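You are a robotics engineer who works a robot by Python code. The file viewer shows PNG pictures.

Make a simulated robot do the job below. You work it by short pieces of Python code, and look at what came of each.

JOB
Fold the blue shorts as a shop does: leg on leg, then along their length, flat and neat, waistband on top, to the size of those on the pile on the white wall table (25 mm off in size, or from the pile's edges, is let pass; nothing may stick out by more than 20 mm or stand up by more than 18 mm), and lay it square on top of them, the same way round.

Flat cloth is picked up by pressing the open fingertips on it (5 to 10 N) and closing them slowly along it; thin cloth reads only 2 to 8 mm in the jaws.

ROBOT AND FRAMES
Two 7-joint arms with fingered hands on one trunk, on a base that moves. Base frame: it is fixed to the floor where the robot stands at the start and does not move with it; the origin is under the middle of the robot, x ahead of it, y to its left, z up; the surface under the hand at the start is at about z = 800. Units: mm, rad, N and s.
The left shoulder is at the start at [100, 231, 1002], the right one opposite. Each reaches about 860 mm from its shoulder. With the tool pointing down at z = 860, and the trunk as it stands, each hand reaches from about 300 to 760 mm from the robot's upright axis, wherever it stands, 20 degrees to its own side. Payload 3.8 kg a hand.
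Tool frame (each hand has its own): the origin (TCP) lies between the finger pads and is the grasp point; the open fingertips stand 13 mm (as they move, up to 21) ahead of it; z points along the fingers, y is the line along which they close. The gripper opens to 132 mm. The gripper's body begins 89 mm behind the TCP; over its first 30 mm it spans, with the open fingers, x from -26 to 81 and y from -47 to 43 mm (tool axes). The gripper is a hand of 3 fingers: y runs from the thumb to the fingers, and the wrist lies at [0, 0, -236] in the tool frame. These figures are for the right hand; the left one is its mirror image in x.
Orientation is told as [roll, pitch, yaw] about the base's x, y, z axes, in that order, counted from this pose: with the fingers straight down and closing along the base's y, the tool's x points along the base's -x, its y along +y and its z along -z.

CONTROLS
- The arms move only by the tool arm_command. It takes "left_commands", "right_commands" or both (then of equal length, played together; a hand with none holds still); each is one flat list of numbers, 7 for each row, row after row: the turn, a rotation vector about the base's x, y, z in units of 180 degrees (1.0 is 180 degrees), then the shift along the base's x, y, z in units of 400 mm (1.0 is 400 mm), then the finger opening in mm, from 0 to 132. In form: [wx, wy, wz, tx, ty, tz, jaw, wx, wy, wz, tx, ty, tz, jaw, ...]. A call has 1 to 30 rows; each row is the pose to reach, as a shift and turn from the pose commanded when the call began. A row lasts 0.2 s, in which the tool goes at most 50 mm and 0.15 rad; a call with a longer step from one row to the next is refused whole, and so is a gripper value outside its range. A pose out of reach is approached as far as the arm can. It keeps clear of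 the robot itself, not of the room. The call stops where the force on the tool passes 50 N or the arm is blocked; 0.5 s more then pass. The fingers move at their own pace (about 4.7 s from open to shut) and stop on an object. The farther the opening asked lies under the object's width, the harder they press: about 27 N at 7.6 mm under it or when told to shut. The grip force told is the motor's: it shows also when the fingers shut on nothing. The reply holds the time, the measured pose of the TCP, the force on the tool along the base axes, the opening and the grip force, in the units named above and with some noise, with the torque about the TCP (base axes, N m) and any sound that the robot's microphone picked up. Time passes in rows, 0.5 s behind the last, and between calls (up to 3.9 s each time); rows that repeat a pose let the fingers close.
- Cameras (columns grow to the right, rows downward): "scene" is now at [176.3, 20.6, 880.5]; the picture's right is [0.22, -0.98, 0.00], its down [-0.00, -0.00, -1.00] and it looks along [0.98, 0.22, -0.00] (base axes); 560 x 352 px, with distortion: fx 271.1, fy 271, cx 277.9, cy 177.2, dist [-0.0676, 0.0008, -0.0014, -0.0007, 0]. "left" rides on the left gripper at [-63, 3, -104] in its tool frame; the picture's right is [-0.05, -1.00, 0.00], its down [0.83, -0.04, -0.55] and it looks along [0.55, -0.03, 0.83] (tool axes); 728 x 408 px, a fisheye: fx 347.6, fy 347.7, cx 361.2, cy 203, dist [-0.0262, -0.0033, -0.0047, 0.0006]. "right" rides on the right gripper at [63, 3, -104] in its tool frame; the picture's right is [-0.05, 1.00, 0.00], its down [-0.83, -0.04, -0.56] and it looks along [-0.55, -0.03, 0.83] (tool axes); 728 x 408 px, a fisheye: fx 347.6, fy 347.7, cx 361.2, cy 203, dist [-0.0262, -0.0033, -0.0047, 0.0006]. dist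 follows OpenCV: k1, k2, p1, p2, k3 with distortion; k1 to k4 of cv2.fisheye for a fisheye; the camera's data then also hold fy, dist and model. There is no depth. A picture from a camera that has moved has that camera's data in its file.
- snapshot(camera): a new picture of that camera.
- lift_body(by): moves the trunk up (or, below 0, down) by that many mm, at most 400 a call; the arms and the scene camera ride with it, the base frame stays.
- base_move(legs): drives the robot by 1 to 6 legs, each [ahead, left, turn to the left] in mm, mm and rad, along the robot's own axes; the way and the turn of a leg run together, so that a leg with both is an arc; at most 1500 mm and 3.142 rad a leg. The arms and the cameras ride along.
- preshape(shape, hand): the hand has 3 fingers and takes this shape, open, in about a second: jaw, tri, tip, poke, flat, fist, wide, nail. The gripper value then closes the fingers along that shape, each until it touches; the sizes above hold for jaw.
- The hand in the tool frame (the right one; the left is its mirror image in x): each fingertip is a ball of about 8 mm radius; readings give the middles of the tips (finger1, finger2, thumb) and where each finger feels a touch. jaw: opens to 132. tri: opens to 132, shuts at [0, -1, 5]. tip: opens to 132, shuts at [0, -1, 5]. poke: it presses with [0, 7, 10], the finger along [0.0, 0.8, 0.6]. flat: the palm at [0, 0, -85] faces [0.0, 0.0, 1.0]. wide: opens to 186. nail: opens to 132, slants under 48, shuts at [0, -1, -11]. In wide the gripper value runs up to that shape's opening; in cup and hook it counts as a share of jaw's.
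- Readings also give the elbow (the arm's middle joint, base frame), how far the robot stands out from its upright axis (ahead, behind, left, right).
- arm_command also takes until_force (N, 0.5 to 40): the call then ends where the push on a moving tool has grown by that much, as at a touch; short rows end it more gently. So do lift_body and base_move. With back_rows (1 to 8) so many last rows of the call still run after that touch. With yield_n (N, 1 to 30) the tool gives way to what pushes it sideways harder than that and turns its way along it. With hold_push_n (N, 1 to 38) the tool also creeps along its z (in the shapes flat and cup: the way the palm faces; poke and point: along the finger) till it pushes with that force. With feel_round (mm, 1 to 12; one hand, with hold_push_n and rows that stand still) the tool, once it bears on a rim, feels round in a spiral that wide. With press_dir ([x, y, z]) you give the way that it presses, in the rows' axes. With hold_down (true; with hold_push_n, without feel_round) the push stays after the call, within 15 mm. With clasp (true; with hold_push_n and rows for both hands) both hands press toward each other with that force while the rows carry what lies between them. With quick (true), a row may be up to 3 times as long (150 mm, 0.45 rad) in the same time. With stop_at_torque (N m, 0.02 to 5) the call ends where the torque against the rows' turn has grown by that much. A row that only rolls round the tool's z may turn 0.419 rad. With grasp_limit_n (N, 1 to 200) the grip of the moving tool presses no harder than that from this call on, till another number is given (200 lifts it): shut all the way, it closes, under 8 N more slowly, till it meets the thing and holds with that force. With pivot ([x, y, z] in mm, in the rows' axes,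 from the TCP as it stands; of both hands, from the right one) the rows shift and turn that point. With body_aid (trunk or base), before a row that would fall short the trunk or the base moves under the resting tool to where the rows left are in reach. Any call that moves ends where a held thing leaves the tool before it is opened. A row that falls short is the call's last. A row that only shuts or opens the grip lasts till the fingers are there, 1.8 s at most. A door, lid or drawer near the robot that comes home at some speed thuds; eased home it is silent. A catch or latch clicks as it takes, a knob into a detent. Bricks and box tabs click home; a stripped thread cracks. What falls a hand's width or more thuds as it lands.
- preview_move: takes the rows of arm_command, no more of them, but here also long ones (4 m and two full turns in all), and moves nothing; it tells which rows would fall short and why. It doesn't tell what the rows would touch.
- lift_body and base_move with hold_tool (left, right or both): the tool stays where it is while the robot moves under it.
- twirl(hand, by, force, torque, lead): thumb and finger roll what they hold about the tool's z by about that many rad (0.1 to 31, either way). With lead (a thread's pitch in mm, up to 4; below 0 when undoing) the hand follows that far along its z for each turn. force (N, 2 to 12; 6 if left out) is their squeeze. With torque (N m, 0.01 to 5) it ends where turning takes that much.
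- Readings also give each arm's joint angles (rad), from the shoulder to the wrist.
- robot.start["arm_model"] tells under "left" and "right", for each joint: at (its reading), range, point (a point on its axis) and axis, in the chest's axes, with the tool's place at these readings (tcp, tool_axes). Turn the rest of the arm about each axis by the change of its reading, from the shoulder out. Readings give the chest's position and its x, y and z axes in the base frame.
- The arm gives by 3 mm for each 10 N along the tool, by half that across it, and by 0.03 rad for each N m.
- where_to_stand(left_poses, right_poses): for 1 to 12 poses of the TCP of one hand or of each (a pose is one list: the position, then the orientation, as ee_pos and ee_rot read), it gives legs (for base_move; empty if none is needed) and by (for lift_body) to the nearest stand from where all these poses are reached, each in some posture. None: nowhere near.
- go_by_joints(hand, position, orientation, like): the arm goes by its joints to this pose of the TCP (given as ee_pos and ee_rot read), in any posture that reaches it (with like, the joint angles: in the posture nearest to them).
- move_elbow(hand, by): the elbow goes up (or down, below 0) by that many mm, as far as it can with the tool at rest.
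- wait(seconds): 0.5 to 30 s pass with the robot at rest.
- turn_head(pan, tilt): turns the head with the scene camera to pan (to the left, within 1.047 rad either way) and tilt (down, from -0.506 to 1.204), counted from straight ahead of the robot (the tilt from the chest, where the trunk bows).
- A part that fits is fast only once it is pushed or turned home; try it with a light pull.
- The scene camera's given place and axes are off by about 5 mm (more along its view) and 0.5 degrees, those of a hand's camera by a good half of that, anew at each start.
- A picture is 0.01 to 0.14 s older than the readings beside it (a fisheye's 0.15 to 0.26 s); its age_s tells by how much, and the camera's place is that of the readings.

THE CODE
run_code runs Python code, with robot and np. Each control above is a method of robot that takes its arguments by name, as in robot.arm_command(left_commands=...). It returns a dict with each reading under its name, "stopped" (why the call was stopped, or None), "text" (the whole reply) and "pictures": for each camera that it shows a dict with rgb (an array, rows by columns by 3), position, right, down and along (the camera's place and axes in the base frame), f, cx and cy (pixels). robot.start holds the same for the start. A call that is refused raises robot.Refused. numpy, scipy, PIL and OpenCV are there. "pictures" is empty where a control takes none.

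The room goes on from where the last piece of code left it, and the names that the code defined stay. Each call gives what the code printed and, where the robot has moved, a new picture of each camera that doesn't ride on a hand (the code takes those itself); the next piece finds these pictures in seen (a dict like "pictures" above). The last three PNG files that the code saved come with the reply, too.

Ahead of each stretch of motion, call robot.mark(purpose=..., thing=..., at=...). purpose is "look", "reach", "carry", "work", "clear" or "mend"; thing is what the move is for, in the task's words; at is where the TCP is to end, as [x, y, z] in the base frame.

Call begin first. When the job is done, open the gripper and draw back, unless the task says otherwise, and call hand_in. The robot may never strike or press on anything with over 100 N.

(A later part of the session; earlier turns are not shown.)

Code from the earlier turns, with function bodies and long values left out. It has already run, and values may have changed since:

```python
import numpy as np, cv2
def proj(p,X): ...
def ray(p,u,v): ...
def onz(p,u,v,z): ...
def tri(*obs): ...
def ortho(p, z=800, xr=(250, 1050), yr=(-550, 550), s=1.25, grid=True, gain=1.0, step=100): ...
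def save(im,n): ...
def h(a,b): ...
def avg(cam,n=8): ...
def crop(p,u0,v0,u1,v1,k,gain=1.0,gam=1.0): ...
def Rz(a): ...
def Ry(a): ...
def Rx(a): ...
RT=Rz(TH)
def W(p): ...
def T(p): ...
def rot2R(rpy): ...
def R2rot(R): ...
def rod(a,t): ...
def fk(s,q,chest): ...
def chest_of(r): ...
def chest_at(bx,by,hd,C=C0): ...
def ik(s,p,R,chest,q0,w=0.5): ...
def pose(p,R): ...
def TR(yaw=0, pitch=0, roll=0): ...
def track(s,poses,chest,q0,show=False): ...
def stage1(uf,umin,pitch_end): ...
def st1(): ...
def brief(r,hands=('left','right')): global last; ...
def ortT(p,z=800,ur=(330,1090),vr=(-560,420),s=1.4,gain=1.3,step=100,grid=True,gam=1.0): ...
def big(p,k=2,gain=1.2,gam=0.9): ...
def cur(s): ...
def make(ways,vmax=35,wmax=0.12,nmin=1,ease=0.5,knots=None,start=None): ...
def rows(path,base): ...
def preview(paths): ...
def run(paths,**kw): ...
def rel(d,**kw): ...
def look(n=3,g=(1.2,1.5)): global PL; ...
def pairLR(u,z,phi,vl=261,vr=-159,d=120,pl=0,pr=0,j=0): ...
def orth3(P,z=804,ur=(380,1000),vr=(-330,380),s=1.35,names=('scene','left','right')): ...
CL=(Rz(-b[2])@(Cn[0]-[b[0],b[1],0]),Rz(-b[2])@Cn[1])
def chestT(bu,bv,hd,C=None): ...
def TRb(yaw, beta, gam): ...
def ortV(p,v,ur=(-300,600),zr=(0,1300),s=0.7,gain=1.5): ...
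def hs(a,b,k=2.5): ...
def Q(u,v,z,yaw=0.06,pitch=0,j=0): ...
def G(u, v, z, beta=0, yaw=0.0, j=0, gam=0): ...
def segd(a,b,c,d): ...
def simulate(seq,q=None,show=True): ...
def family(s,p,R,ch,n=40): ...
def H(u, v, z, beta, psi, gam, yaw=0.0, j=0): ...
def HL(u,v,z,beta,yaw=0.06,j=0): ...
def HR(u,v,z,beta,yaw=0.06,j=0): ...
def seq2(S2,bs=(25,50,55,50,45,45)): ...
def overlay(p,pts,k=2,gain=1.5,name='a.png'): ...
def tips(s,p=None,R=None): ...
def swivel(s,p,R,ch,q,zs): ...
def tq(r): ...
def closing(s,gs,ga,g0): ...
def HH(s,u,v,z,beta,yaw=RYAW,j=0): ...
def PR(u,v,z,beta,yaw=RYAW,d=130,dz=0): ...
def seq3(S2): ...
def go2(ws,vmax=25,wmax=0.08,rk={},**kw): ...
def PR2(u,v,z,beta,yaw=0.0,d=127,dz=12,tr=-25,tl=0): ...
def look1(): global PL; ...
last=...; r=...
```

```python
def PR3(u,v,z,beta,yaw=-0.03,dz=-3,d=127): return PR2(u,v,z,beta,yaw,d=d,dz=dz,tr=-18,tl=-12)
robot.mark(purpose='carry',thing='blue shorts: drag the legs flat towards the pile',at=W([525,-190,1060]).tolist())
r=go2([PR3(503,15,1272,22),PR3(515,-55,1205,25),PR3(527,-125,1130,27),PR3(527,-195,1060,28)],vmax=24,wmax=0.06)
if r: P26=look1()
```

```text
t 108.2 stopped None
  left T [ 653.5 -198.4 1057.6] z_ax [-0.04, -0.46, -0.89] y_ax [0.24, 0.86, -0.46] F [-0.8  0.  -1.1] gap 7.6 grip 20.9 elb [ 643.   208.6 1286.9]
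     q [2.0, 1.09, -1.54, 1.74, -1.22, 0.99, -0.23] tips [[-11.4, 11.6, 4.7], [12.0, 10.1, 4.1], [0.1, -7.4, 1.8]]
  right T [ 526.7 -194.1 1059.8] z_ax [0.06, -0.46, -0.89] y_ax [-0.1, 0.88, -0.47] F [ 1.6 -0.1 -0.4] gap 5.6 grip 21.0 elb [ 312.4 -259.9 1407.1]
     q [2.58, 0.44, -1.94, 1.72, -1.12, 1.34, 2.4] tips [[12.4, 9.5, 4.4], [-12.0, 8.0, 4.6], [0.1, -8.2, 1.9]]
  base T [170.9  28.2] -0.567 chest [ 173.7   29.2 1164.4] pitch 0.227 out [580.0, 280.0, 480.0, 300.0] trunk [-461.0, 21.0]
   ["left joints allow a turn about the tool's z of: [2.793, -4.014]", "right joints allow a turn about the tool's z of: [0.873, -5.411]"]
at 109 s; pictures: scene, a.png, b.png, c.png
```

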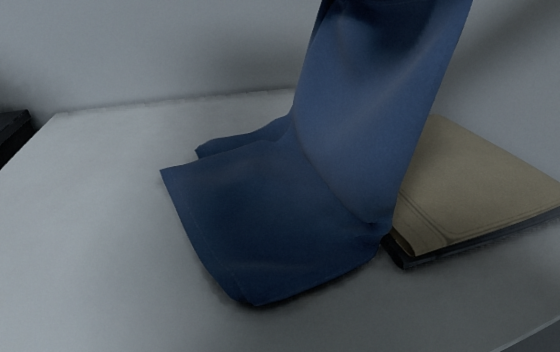

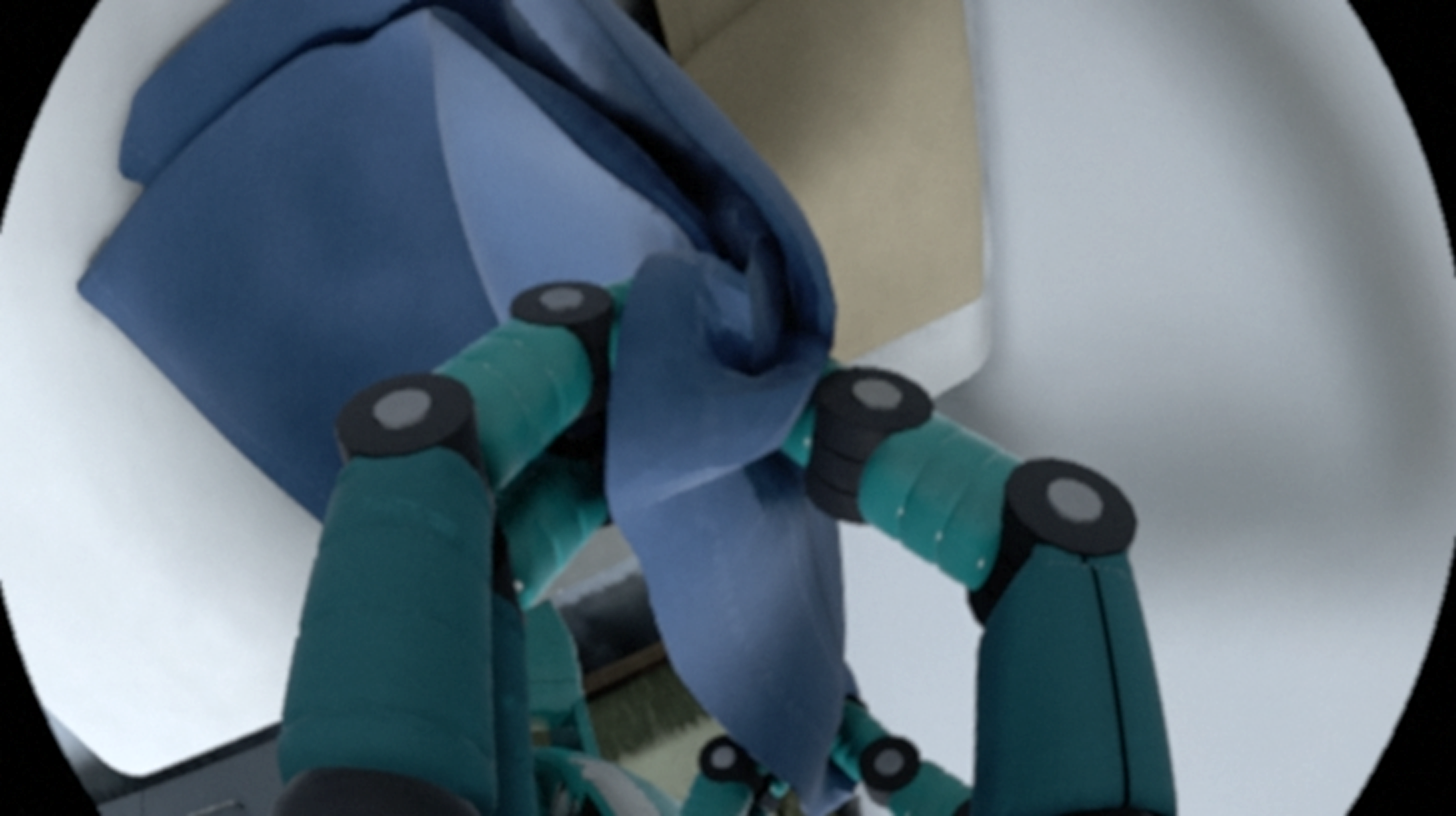

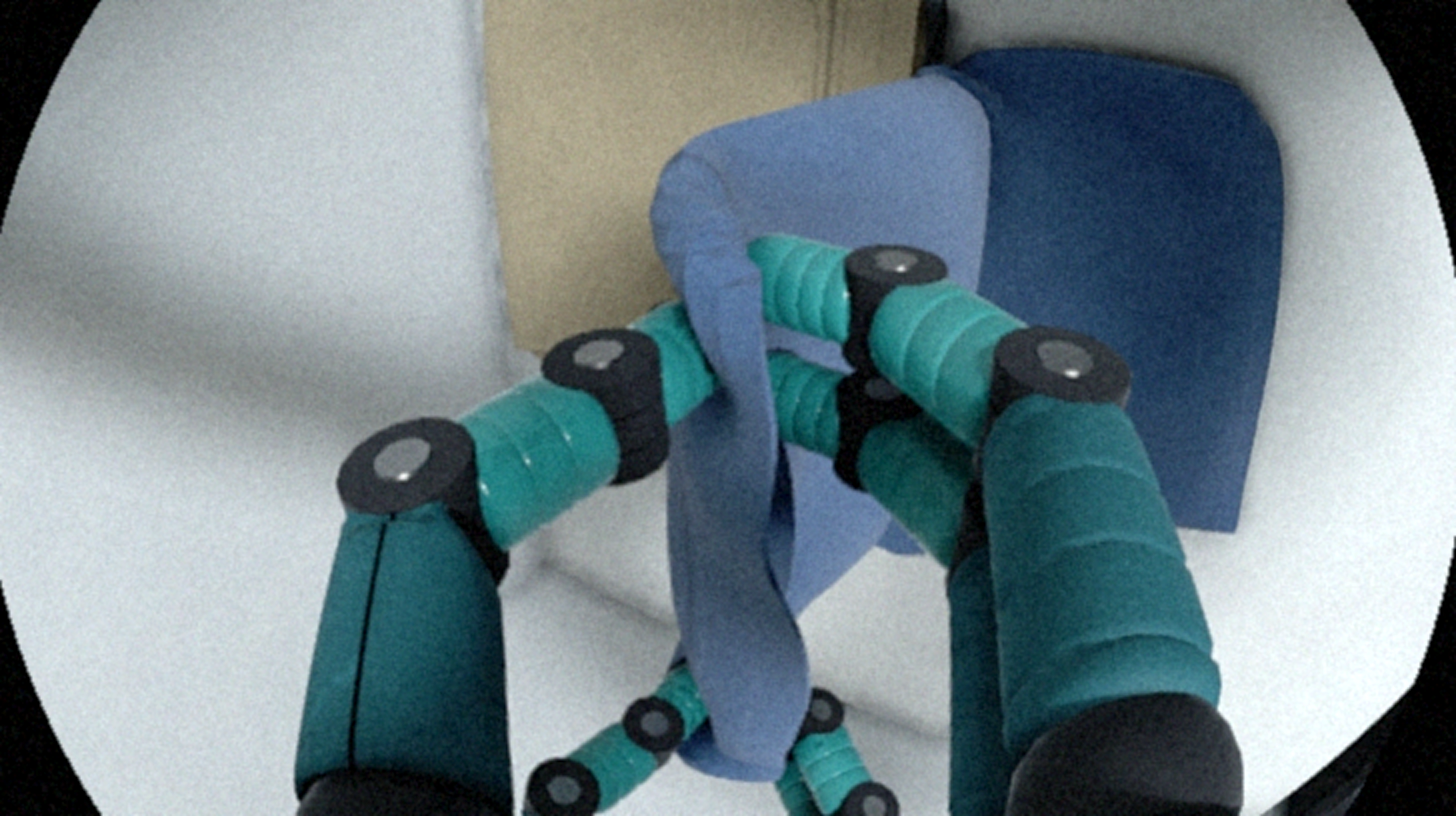

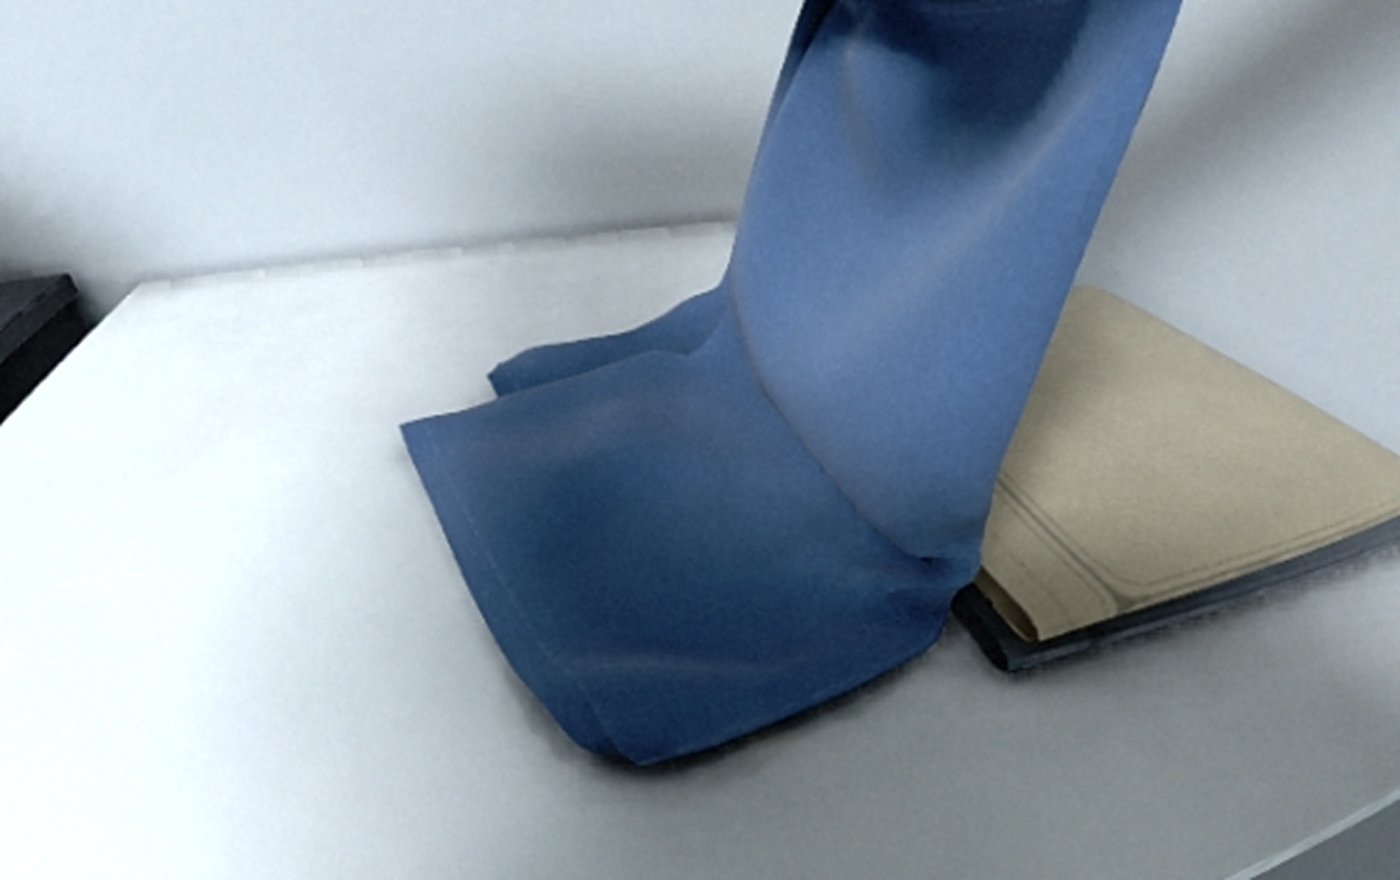

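```python
P27=look()
print(last['text'][:1500])
```

```text
time: 108.2
left_ee_pos: [673.5, -113.4, 1057.6]
left_ee_rot: [-0.475, -0.082, -0.106]
left_ft_force: [-0.8, -0.1, -1.1]
left_wrist_torque: [-0.04, 0.02, -0.06]
left_finger_gap: 7.6
left_gripper_force: 20.9
left_shape: jaw
left_fingertips: [[-11.4, 11.6, 4.7], [12.0, 10.1, 4.1], [0.1, -7.4, 1.8]]
left_joint angles: [1.995, 1.093, -1.538, 1.74, -1.22, 0.991, -0.234]
left_elbow: [611.1, 289.0, 1286.9]
right_ee_pos: [547.2, -125.3, 1059.8]
right_ee_rot: [-0.484, -0.008, 0.244]
right_ft_force: [1.6, 0.1, -0.4]
right_wrist_torque: [0.05, 0.03, -0.03]
right_finger_gap: 5.6
right_gripper_force: 21.0
right_shape: jaw
right_fingertips: [[12.4, 9.5, 4.4], [-12.0, 8.0, 4.6], [0.1, -8.2, 1.9]]
right_joint angles: [2.585, 0.44, -1.939, 1.721, -1.117, 1.344, 2.398]
right_elbow: [343.0, -217.9, 1407.1]
left joints allow a turn about the tool's z of: [2.793, -4.014]
right joints allow a turn about the tool's z of: [0.873, -5.411]
trunk travel left (down, up): [-461.0, 21.0]
robot x, y, heading: [165.9, 49.8, -0.439]
stands out: [580.0, 280.0, 480.0, 300.0]
chest position: [168.6, 51.1, 1164.4]
chest axes: [[0.8816, -0.415, -0.2249], [0.4259, 0.9048, 0.0], [0.2035, -0.0958, 0.9744]]
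head pan, tilt: [0.3, 0.618]
at 109 s; pictures: a.png, b.png, c.png
```

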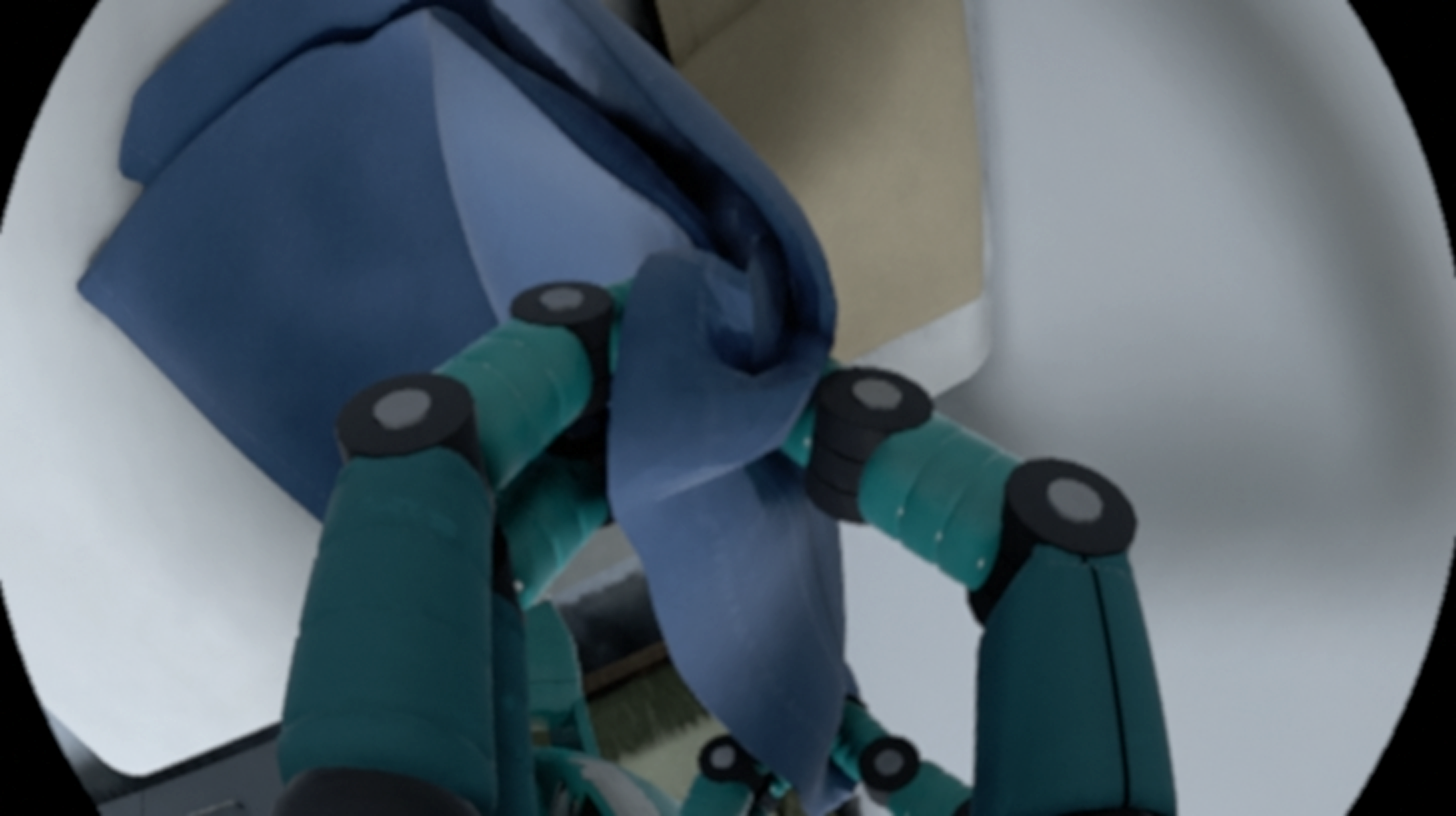

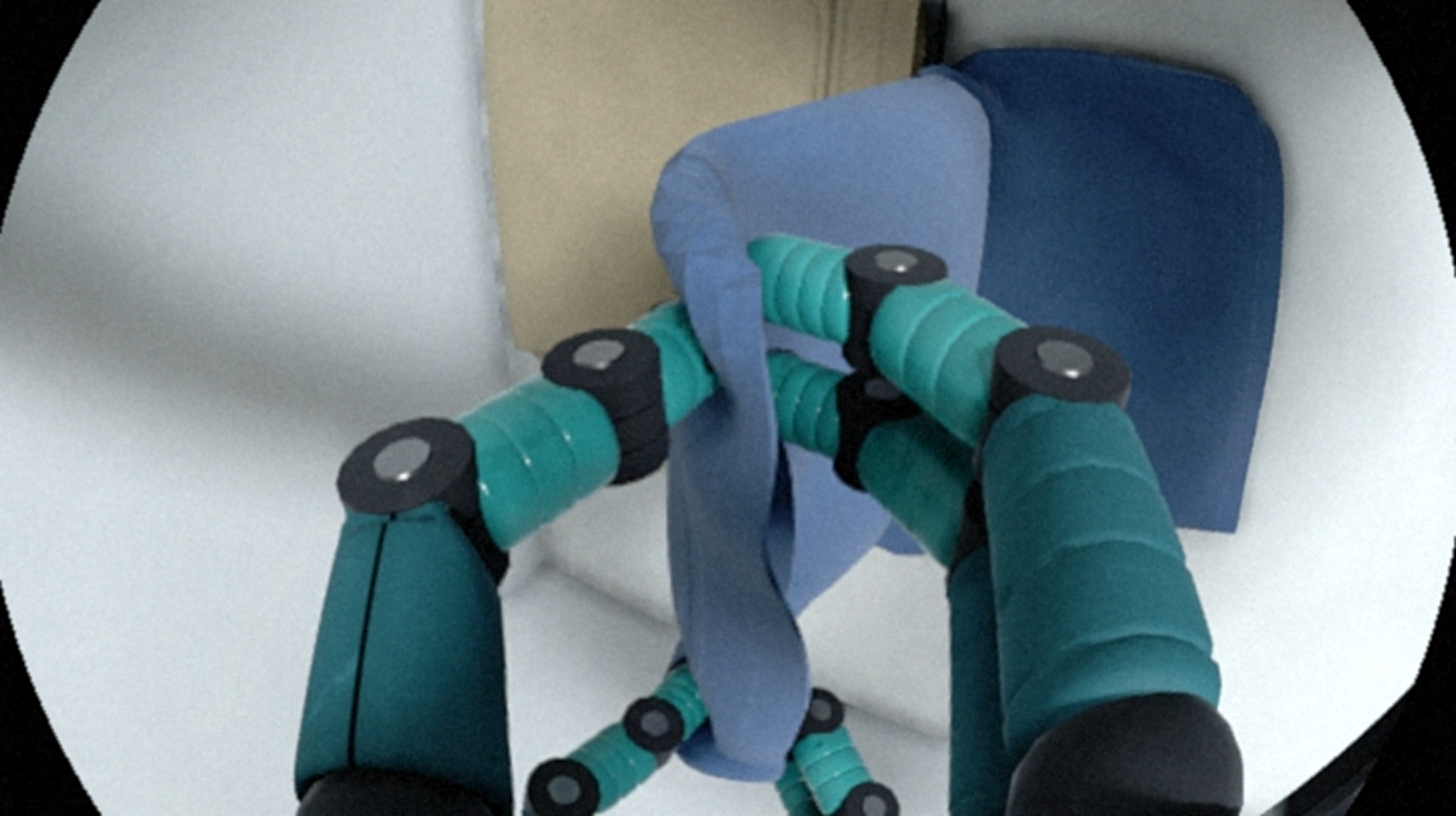

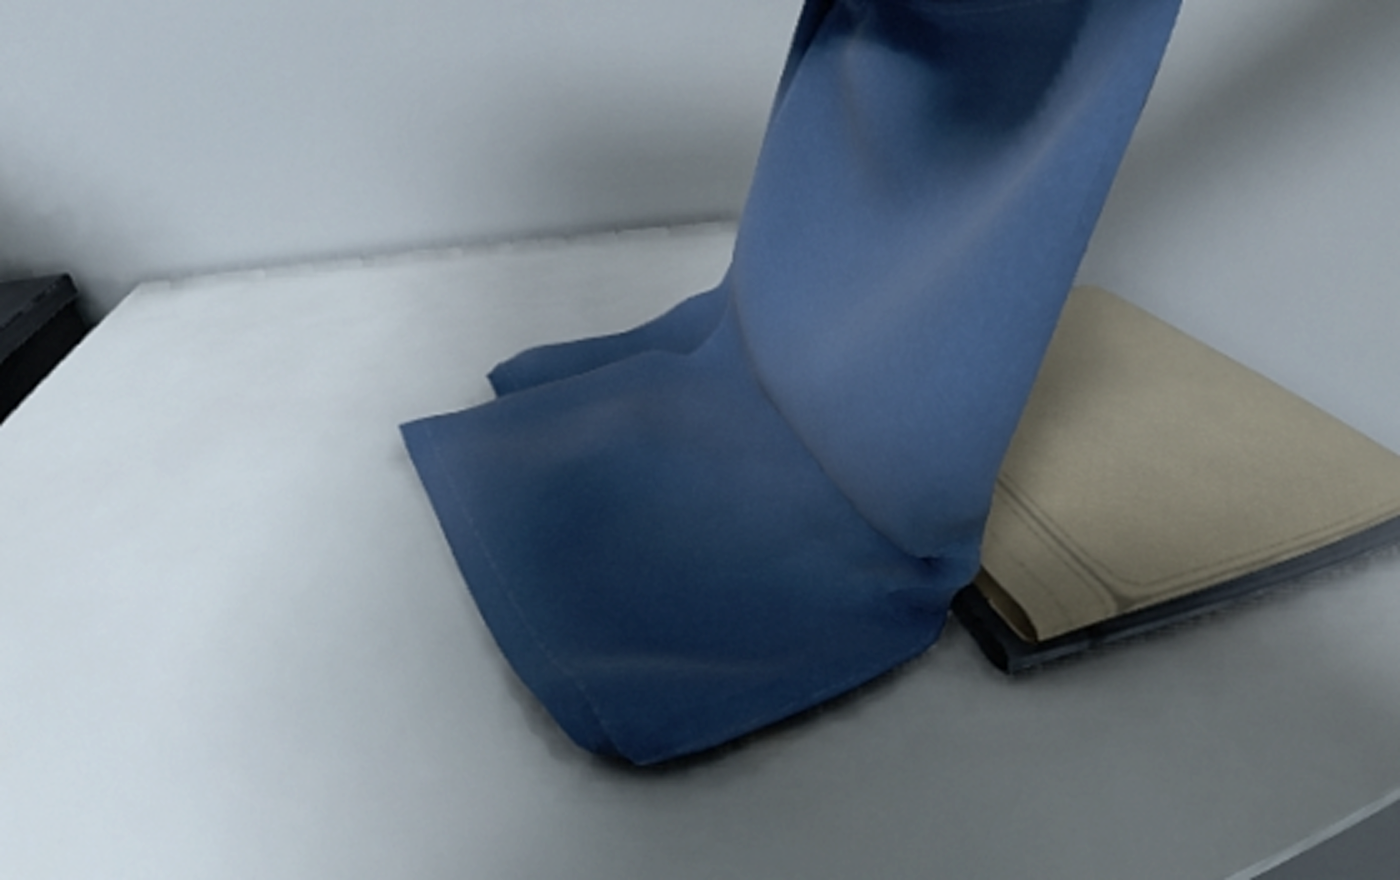

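```python
for c,n in (('scene','c.png'),('left','a.png'),('right','b.png')):
    save(ortT(P27[c],z=808,ur=(350,900),vr=(-560,200),s=1.7,gain=1.7,step=50),n)
for c in P27: print(c,T(P27[c]['position']))
```

```text
scene [ 350.1  -51.7 1026.4]
left [ 718.4 -162.3 1153.8]
right [ 458.1 -150.5 1151.3]
at 109 s; pictures: c.png, a.png, b.png
```

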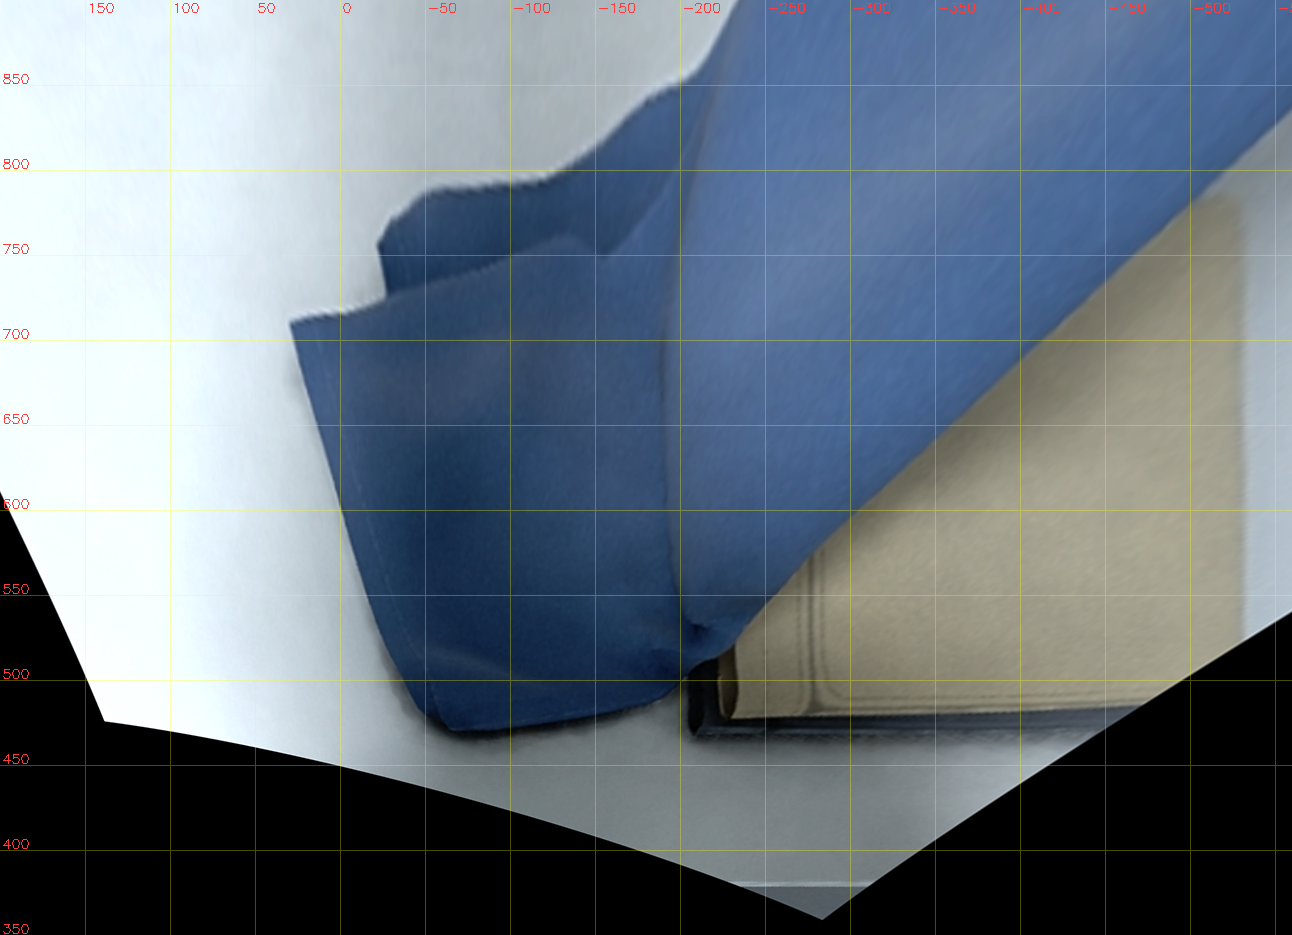

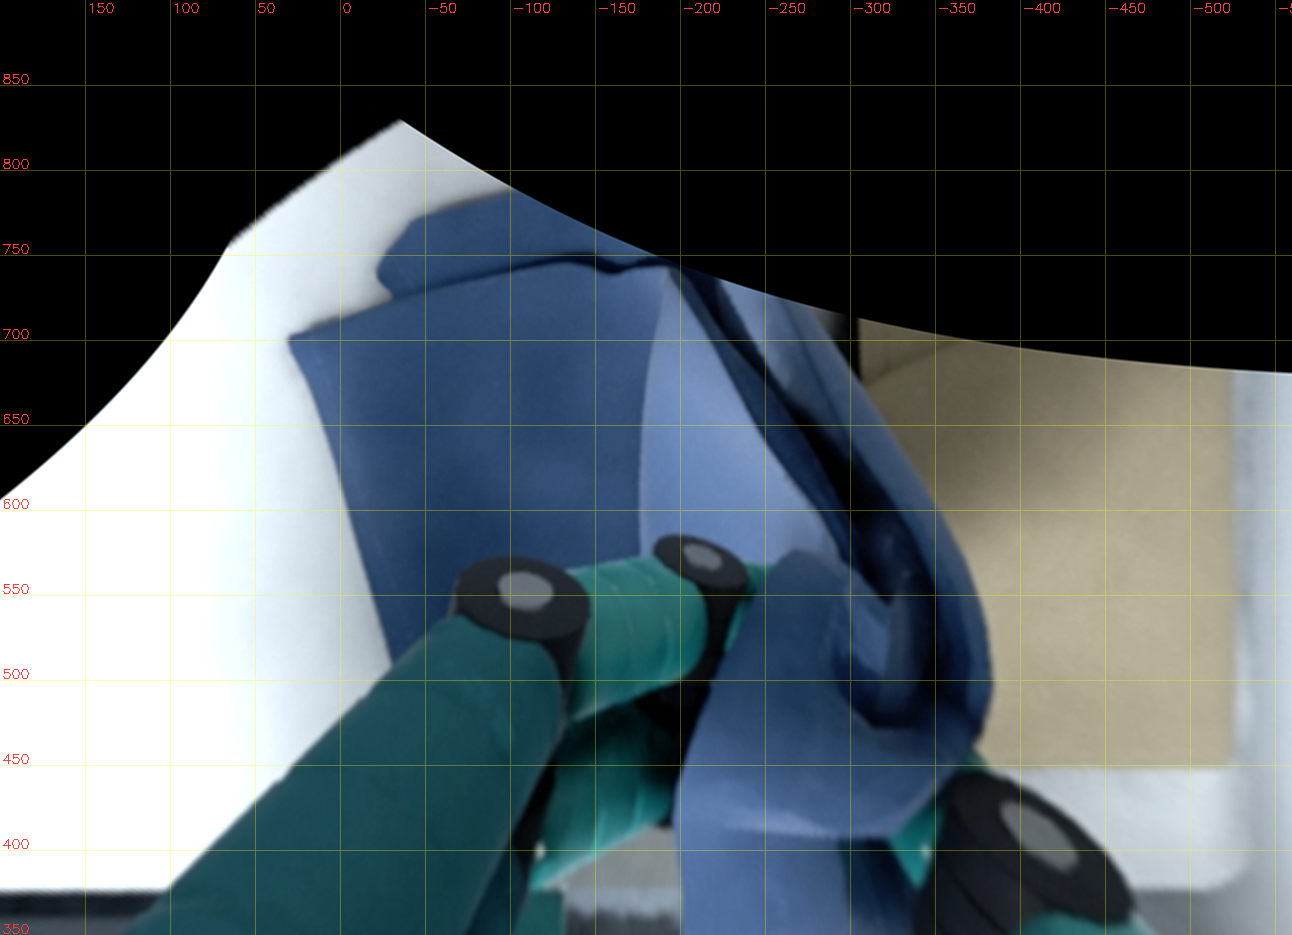

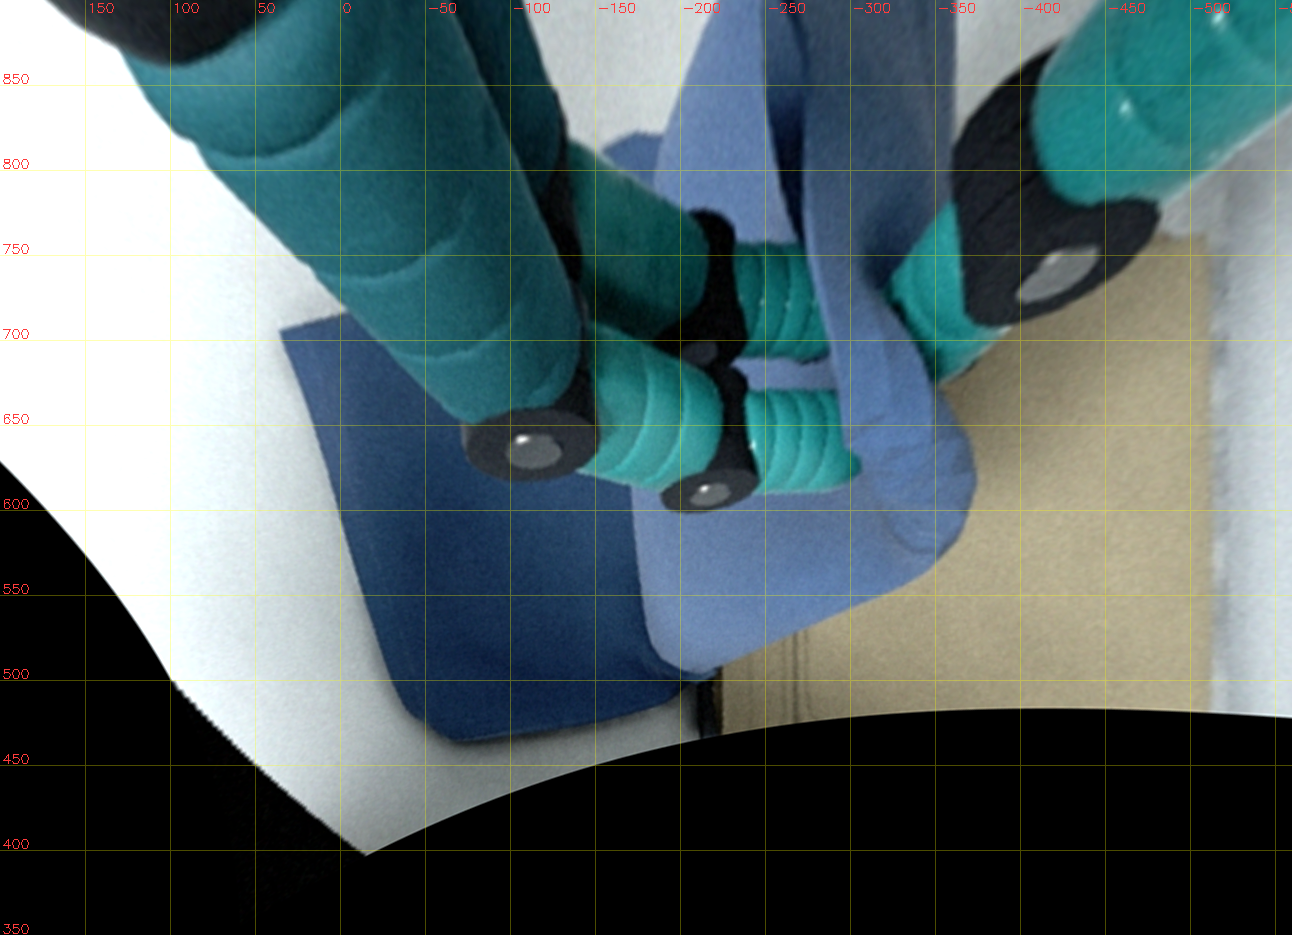

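```python
names=[k for k in globals() if k.startswith('P') and k[1:].isdigit()]
names.sort(key=lambda k:int(k[1:]))
for k in names:
    p=globals()[k]
    try: print(k,{c:np.round(T(p[c]['position'])).tolist() for c in p})
    except Exception as e: print(k,type(p),e)
def sheet(ks,cam,k=1.2,gain=1.4,cols=2):
    ims=[]
    for n in ks:
        im=np.array(big(globals()[n][cam],k,gain)).copy(); cv2.putText(im,n,(5,20),0,0.7,(255,0,0),2); ims.append(im)
    while len(ims)%cols: ims.append(ims[0]*0)
    return np.vstack([np.hstack(ims[i:i+cols]) for i in range(0,len(ims),cols)])
ks=[k for k in names if isinstance(globals()[k],dict) and 'scene' in globals()[k]]
save(sheet(ks[-7:-1],'scene'),'a.png'); save(sheet(ks[-13:-7],'scene'),'b.png')
```

```text
P0 {'scene': [177.0, -2.0, 881.0], 'right': [410.0, -174.0, 1201.0], 'left': [533.0, 181.0, 1192.0]}
P1 {'scene': [212.0, 147.0, 1027.0], 'left': [522.0, 413.0, 1191.0], 'right': [444.0, 44.0, 1201.0]}
P2 {'scene': [212.0, 147.0, 1029.0], 'left': [536.0, 328.0, 970.0], 'right': [419.0, -220.0, 972.0]}
P3 {'scene': [211.0, 148.0, 1030.0], 'left': [539.0, 324.0, 923.0], 'right': [419.0, -225.0, 922.0]}
P4 {'scene': [212.0, 148.0, 1029.0], 'left': [539.0, 324.0, 923.0], 'right': [420.0, -225.0, 923.0]}
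P5 {'scene': [212.0, 147.0, 1029.0], 'left': [447.0, 324.0, 1001.0], 'right': [343.0, -222.0, 1053.0]}
P6 {'scene': [212.0, 147.0, 1030.0], 'left': [425.0, 324.0, 1070.0], 'right': [422.0, -222.0, 1192.0]}
P7 {'scene': [400.0, 135.0, 1030.0], 'left': [580.0, 345.0, 1070.0], 'right': [669.0, -192.0, 1192.0]}
P8 {'scene': [400.0, 135.0, 1030.0], 'left': [473.0, 330.0, 1058.0], 'right': [490.0, -212.0, 1179.0]}
P9 {'scene': [400.0, 135.0, 1030.0], 'left': [654.0, 339.0, 957.0], 'right': [755.0, -201.0, 988.0]}
P10 {'scene': [400.0, 135.0, 1030.0], 'left': [711.0, 338.0, 927.0], 'right': [841.0, -202.0, 934.0]}
P11 {'scene': [400.0, 135.0, 1030.0], 'left': [675.0, 335.0, 990.0], 'right': [803.0, -197.0, 993.0]}
P12 {'scene': [400.0, 135.0, 1030.0], 'left': [740.0, 296.0, 962.0], 'right': [467.0, 251.0, 965.0]}
P13 {'left': [741.0, 295.0, 948.0], 'right': [472.0, 251.0, 952.0]}
P14 {'scene': [399.0, 135.0, 1029.0], 'left': [741.0, 293.0, 917.0], 'right': [470.0, 259.0, 920.0]}
P15 {'scene': [399.0, 137.0, 1029.0], 'left': [742.0, 297.0, 919.0], 'right': [478.0, 251.0, 919.0]}
P16 {'scene': [400.0, 136.0, 1029.0], 'left': [742.0, 300.0, 920.0], 'right': [478.0, 250.0, 919.0]}
P17 {'scene': [400.0, 135.0, 1029.0], 'left': [737.0, 289.0, 922.0], 'right': [478.0, 249.0, 919.0]}
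P18 {'scene': [399.0, 135.0, 1029.0], 'left': [738.0, 284.0, 921.0], 'right': [478.0, 249.0, 919.0]}
P19 {'scene': [400.0, 135.0, 1029.0], 'left': [738.0, 278.0, 919.0], 'right': [478.0, 249.0, 919.0]}
P20 {'scene': [400.0, 135.0, 1030.0], 'left': [743.0, 223.0, 1046.0], 'right': [483.0, 178.0, 1053.0]}
P21 {'scene': [328.0, -91.0, 1028.0], 'left': [747.0, 120.0, 1171.0], 'right': [489.0, 77.0, 1182.0]}
P22 {'scene': [328.0, -91.0, 1029.0], 'left': [699.0, -61.0, 1358.0], 'right': [440.0, -84.0, 1377.0]}
P23 {'scene': [328.0, -91.0, 1029.0], 'left': [699.0, -61.0, 1358.0], 'right': [440.0, -84.0, 1377.0]}
P24 {'scene': [328.0, -91.0, 1029.0], 'left': [709.0, -78.0, 1383.0], 'right': [449.0, -48.0, 1370.0]}
P25 {'scene': [350.0, -52.0, 1029.0], 'left': [697.0, 73.0, 1392.0], 'right': [436.0, 88.0, 1389.0]}
P26 {'scene': [350.0, -52.0, 1027.0], 'left': [718.0, -162.0, 1154.0], 'right': [458.0, -151.0, 1151.0]}
P27 {'scene': [350.0, -52.0, 1026.0], 'left': [718.0, -162.0, 1154.0], 'right': [458.0, -151.0, 1151.0]}
at 109 s; pictures: a.png, b.png
```

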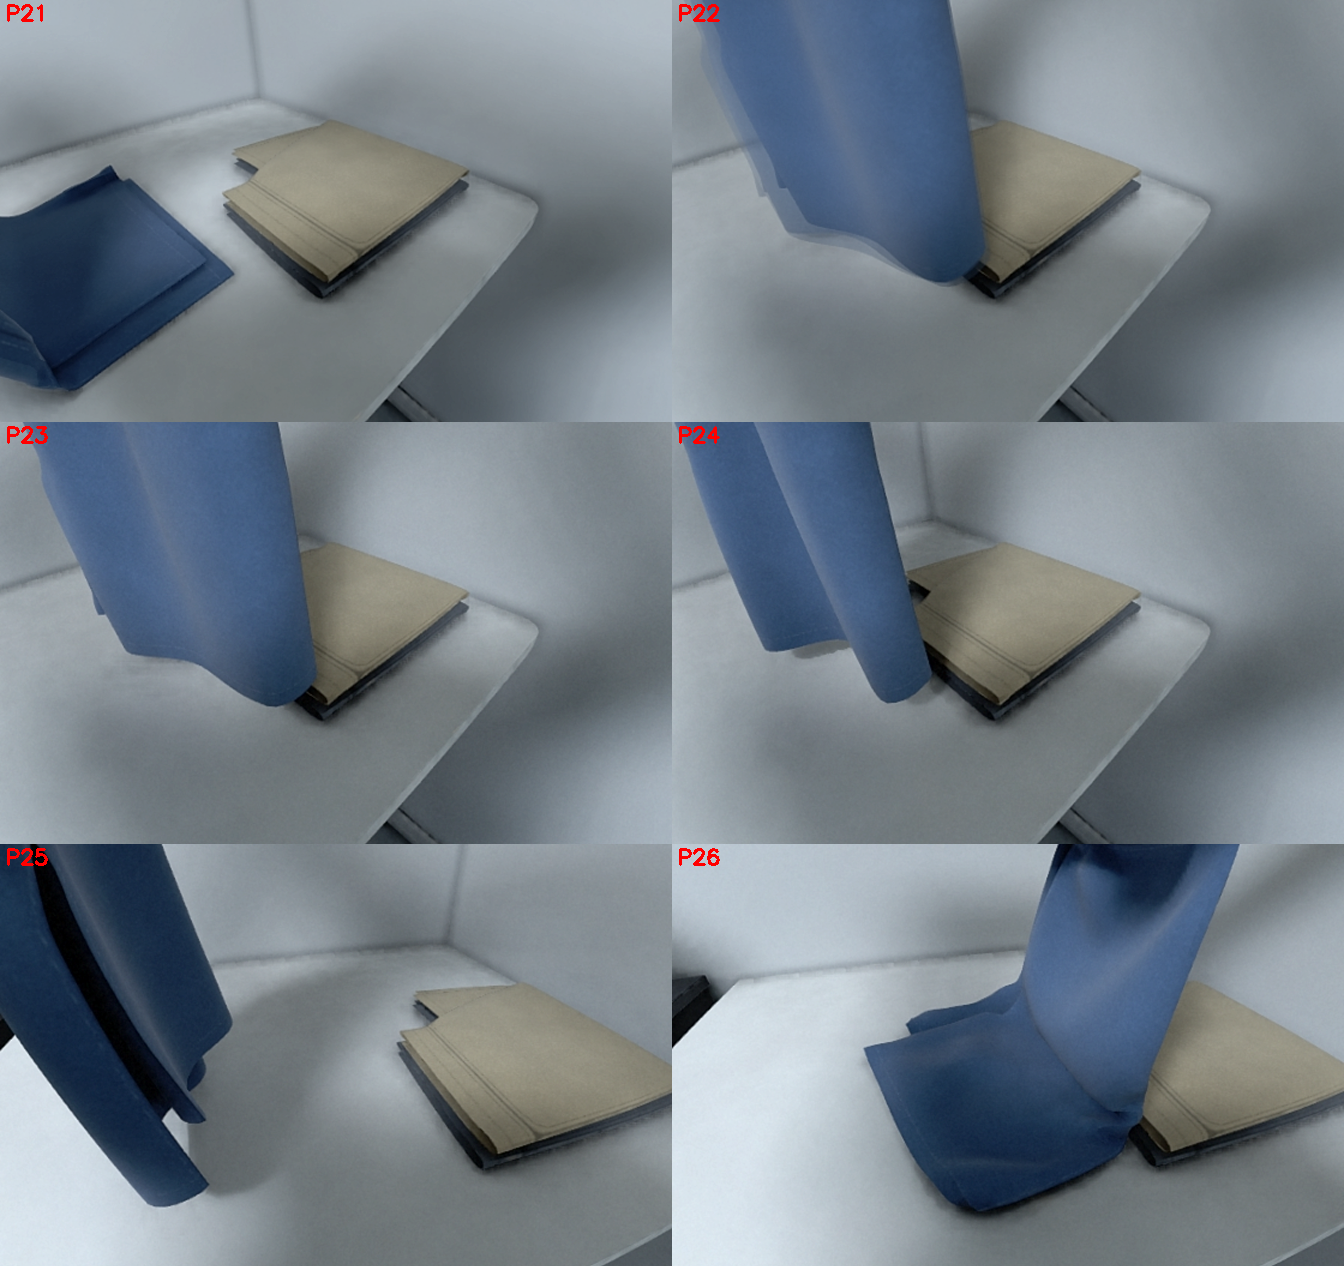

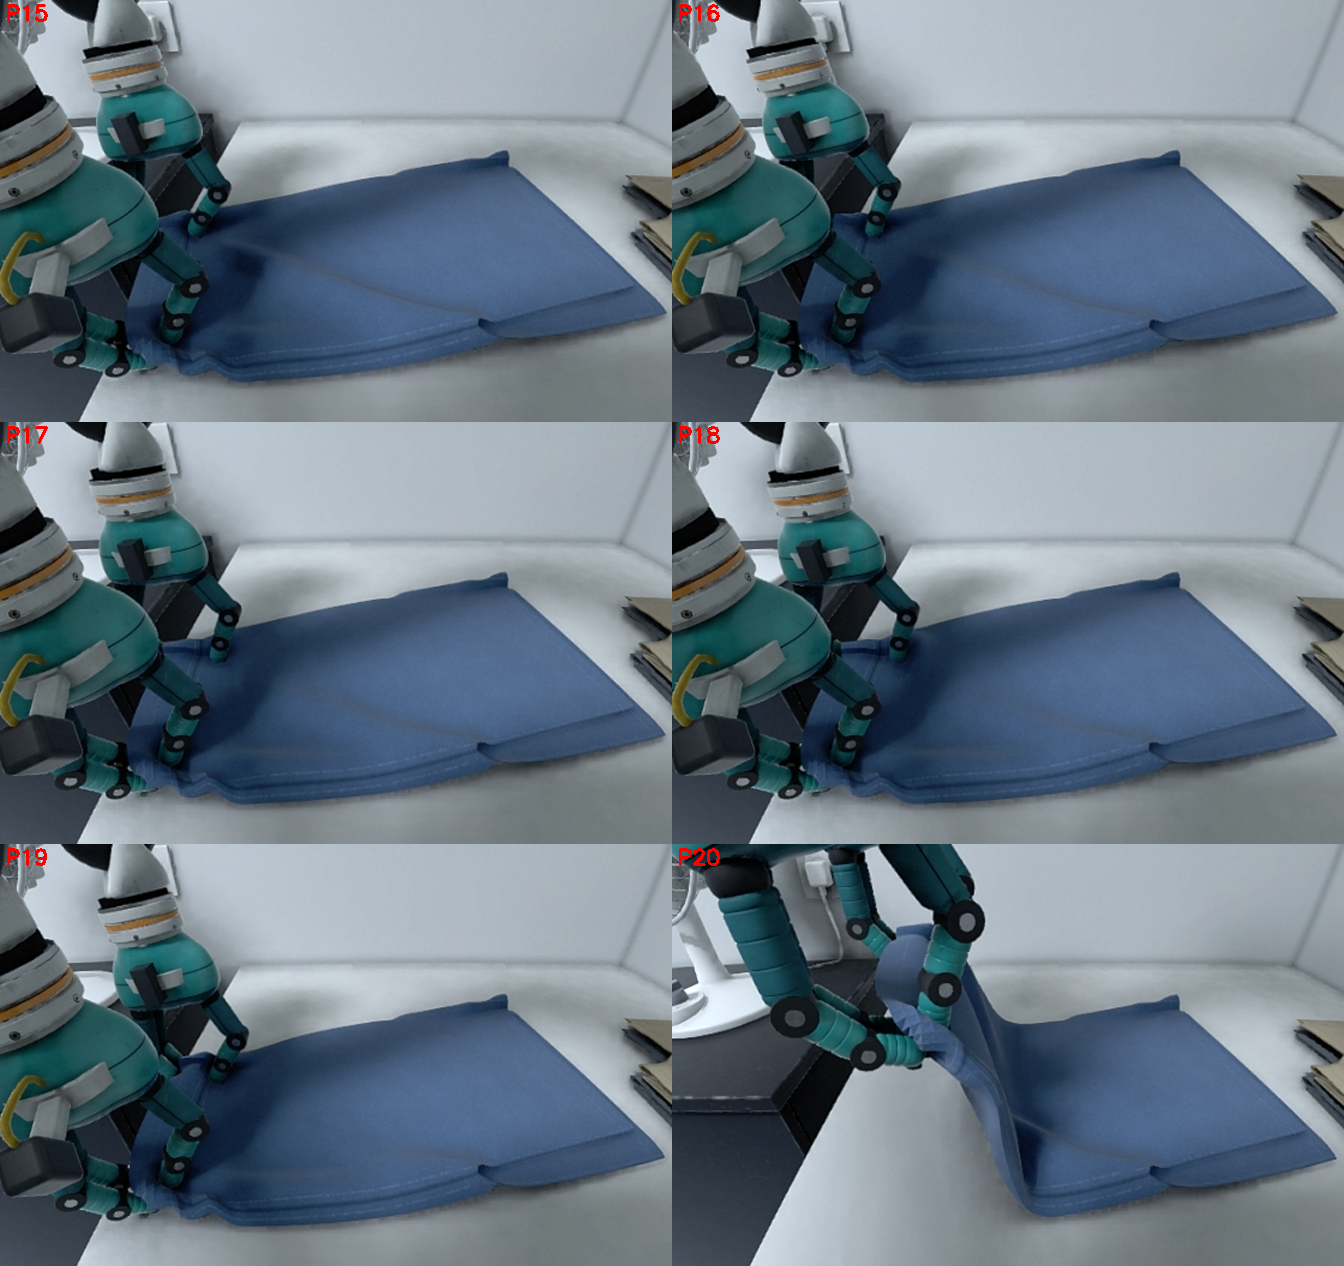

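```python
def PR4(u,v,z,beta,yaw=0.0,th=0.0,frac=0.6,d=127):
    L,R=PR3(0,0,0,beta,yaw=0.0,dz=0,d=d)
    A=RT@Rz(yaw)@Ry(np.radians(th))@RT.T; B=RT@Rz(yaw)@Ry(np.radians(th*frac))@RT.T
    o=W([u,v,z])
    return (o+A@L[0],B@L[1],0),(o+A@R[0],B@R[1],0)
S0=(171,28,-0.567)
print(CL, chest_of(last), chestT(*S0))
for S1 in [(200,120,0.0),(200,80,-0.1)]:
  seq=[(S0,*PR4(580,-190,1200,35,0.1,12)),(S0,*PR4(640,-215,1345,40,0.2,18)),(S0,*PR4(615,-70,1190,35,0.2,18)),(S0,*PR4(595,40,1075,30,0.15,14)),
     (S1,*PR4(595,40,1075,30,0.15,14)),(S1,*PR4(575,170,945,30,0.15,8)),(S1,*PR4(560,280,835,30,0.14,0))]
  print(simulate(seq))
```

```text
(array([   0.8,    2.5, 1166.1]), array([[ 1. ,  0. ,  0.2],
       [-0. ,  1. , -0. ],
       [-0.2,  0. ,  1. ]])) (array([ 168.6,   51.1, 1164.4]), array([[ 0.9,  0.4,  0.2],
       [-0.4,  0.9, -0.1],
       [-0.2,  0. ,  1. ]])) (array([ 167.8,   51.5, 1166.1]), array([[ 0.9,  0.4,  0.2],
       [-0.4,  0.9, -0.1],
       [-0.2,  0. ,  1. ]]))
[171.0, 28.0, -0.57] [ 580. -190. 1200.] err 0 0 L [2.0, 1.2, -1.4, 1.5, -1.0, 1.1, -0.3] R [2.7, 0.3, -1.9, 1.2, -1.1, 1.7, 1.9] elbR [ 316. -207. 1415.] elbL [ 633.  239. 1309.] dd 147
[171.0, 28.0, -0.57] [ 640. -215. 1345.] err 0 13 L [2.2, 1.0, -1.4, 1.0, -0.9, 1.4, -0.4] R [2.6, -0.0, -1.9, 0.2, -1.3, 2.0, 1.1] elbR [ 350. -123. 1362.] elbL [ 616.  182. 1347.] dd 164
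[171.0, 28.0, -0.57] [ 615.  -70. 1190.] err 0 0 L [1.9, 1.5, -1.4, 1.7, -0.9, 1.2, -0.4] R [2.7, -0.2, -2.1, 0.5, -0.8, 1.9, 1.6] elbR [ 345.  -72. 1343.] elbL [ 604.  351. 1291.] dd 145
[171.0, 28.0, -0.57] [ 595.   40. 1075.] err 0 2 L [1.8, 1.8, -1.5, 1.9, -0.9, 1.1, -0.7] R [2.5, -0.4, -1.6, 0.5, -1.2, 1.9, 2.0] elbR [ 359.  -41. 1271.] elbL [ 560.  421. 1272.] dd 138
[200.0, 120.0, 0.0] [ 595.   40. 1075.] err 0 0 L [1.9, 0.7, -1.5, 1.3, -0.9, 1.1, -0.7] R [2.4, 0.6, -1.8, 1.7, -1.1, 1.7, 2.6] elbR [ 511. -116. 1371.] elbL [ 555.  418. 1255.] dd 132
[200.0, 120.0, 0.0] [575. 170. 945.] err 0 0 L [1.7, 1.0, -1.5, 1.7, -1.1, 0.9, -0.8] R [2.2, 0.1, -1.8, 1.4, -1.2, 1.6, 2.8] elbR [ 523.   21. 1284.] elbL [ 519.  529. 1209.] dd 126
[200.0, 120.0, 0.0] [560. 280. 835.] err 0 0 L [1.5, 1.2, -1.6, 1.7, -1.1, 0.7, -1.1] R [2.0, -0.4, -1.9, 0.8, -1.2, 1.6, 2.8] elbR [ 458.  130. 1163.] elbL [ 472.  590. 1172.] dd 121
{'e': np.float64(12.877448383290302), 'ev': np.float64(-249.4036465400457), 'q6': np.float64(1.9971299967781342), 'dd': np.float64(120.89939858679254)}
[171.0, 28.0, -0.57] [ 580. -190. 1200.] err 0 0 L [2.0, 1.2, -1.4, 1.5, -1.0, 1.1, -0.3] R [2.7, 0.3, -1.9, 1.2, -1.1, 1.7, 1.9] elbR [ 316. -207. 1415.] elbL [ 633.  239. 1309.] dd 147
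[171.0, 28.0, -0.57] [ 640. -215. 1345.] err 0 13 L [2.2, 1.0, -1.4, 1.0, -0.9, 1.4, -0.4] R [2.6, -0.0, -1.9, 0.2, -1.3, 2.0, 1.1] elbR [ 350. -123. 1362.] elbL [ 616.  182. 1347.] dd 164
[171.0, 28.0, -0.57] [ 615.  -70. 1190.] err 0 0 L [1.9, 1.5, -1.4, 1.7, -0.9, 1.2, -0.4] R [2.7, -0.2, -2.1, 0.5, -0.8, 1.9, 1.6] elbR [ 345.  -72. 1343.] elbL [ 604.  351. 1291.] dd 145
[171.0, 28.0, -0.57] [ 595.   40. 1075.] err 0 2 L [1.8, 1.8, -1.5, 1.9, -0.9, 1.1, -0.7] R [2.5, -0.4, -1.6, 0.5, -1.2, 1.9, 2.0] elbR [ 359.  -41. 1271.] elbL [ 560.  421. 1272.] dd 138
[200.0, 80.0, -0.1] [ 595.   40. 1075.] err 0 0 L [1.9, 1.0, -1.5, 1.5, -1.0, 1.1, -0.7] R [2.4, 0.4, -1.7, 1.5, -1.1, 1.8, 2.6] elbR [ 494. -115. 1357.] elbL [ 562.  423. 1261.] dd 133
[200.0, 80.0, -0.1] [575. 170. 945.] err 0 0 L [1.6, 1.3, -1.6, 1.8, -1.1, 0.9, -0.9] R [2.2, -0.1, -1.8, 1.1, -1.2, 1.6, 2.7] elbR [ 486.   17. 1259.] elbL [ 514.  521. 1218.] dd 124
[200.0, 80.0, -0.1] [560. 280. 835.] err 0 23 L [1.4, 1.4, -1.6, 1.8, -1.1, 0.7, -1.2] R [1.9, -0.4, -1.6, 0.8, -1.7, 1.6, 2.8] elbR [ 457.   61. 1138.] elbL [ 466.  570. 1187.] dd 154
{'e': np.float64(22.81129436520031), 'ev': np.float64(-249.4036465400457), 'q6': np.float64(1.9971299967781342), 'dd': np.float64(119.72360688287483)}
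at 109 s; pictures: none, as the robot has not moved
```

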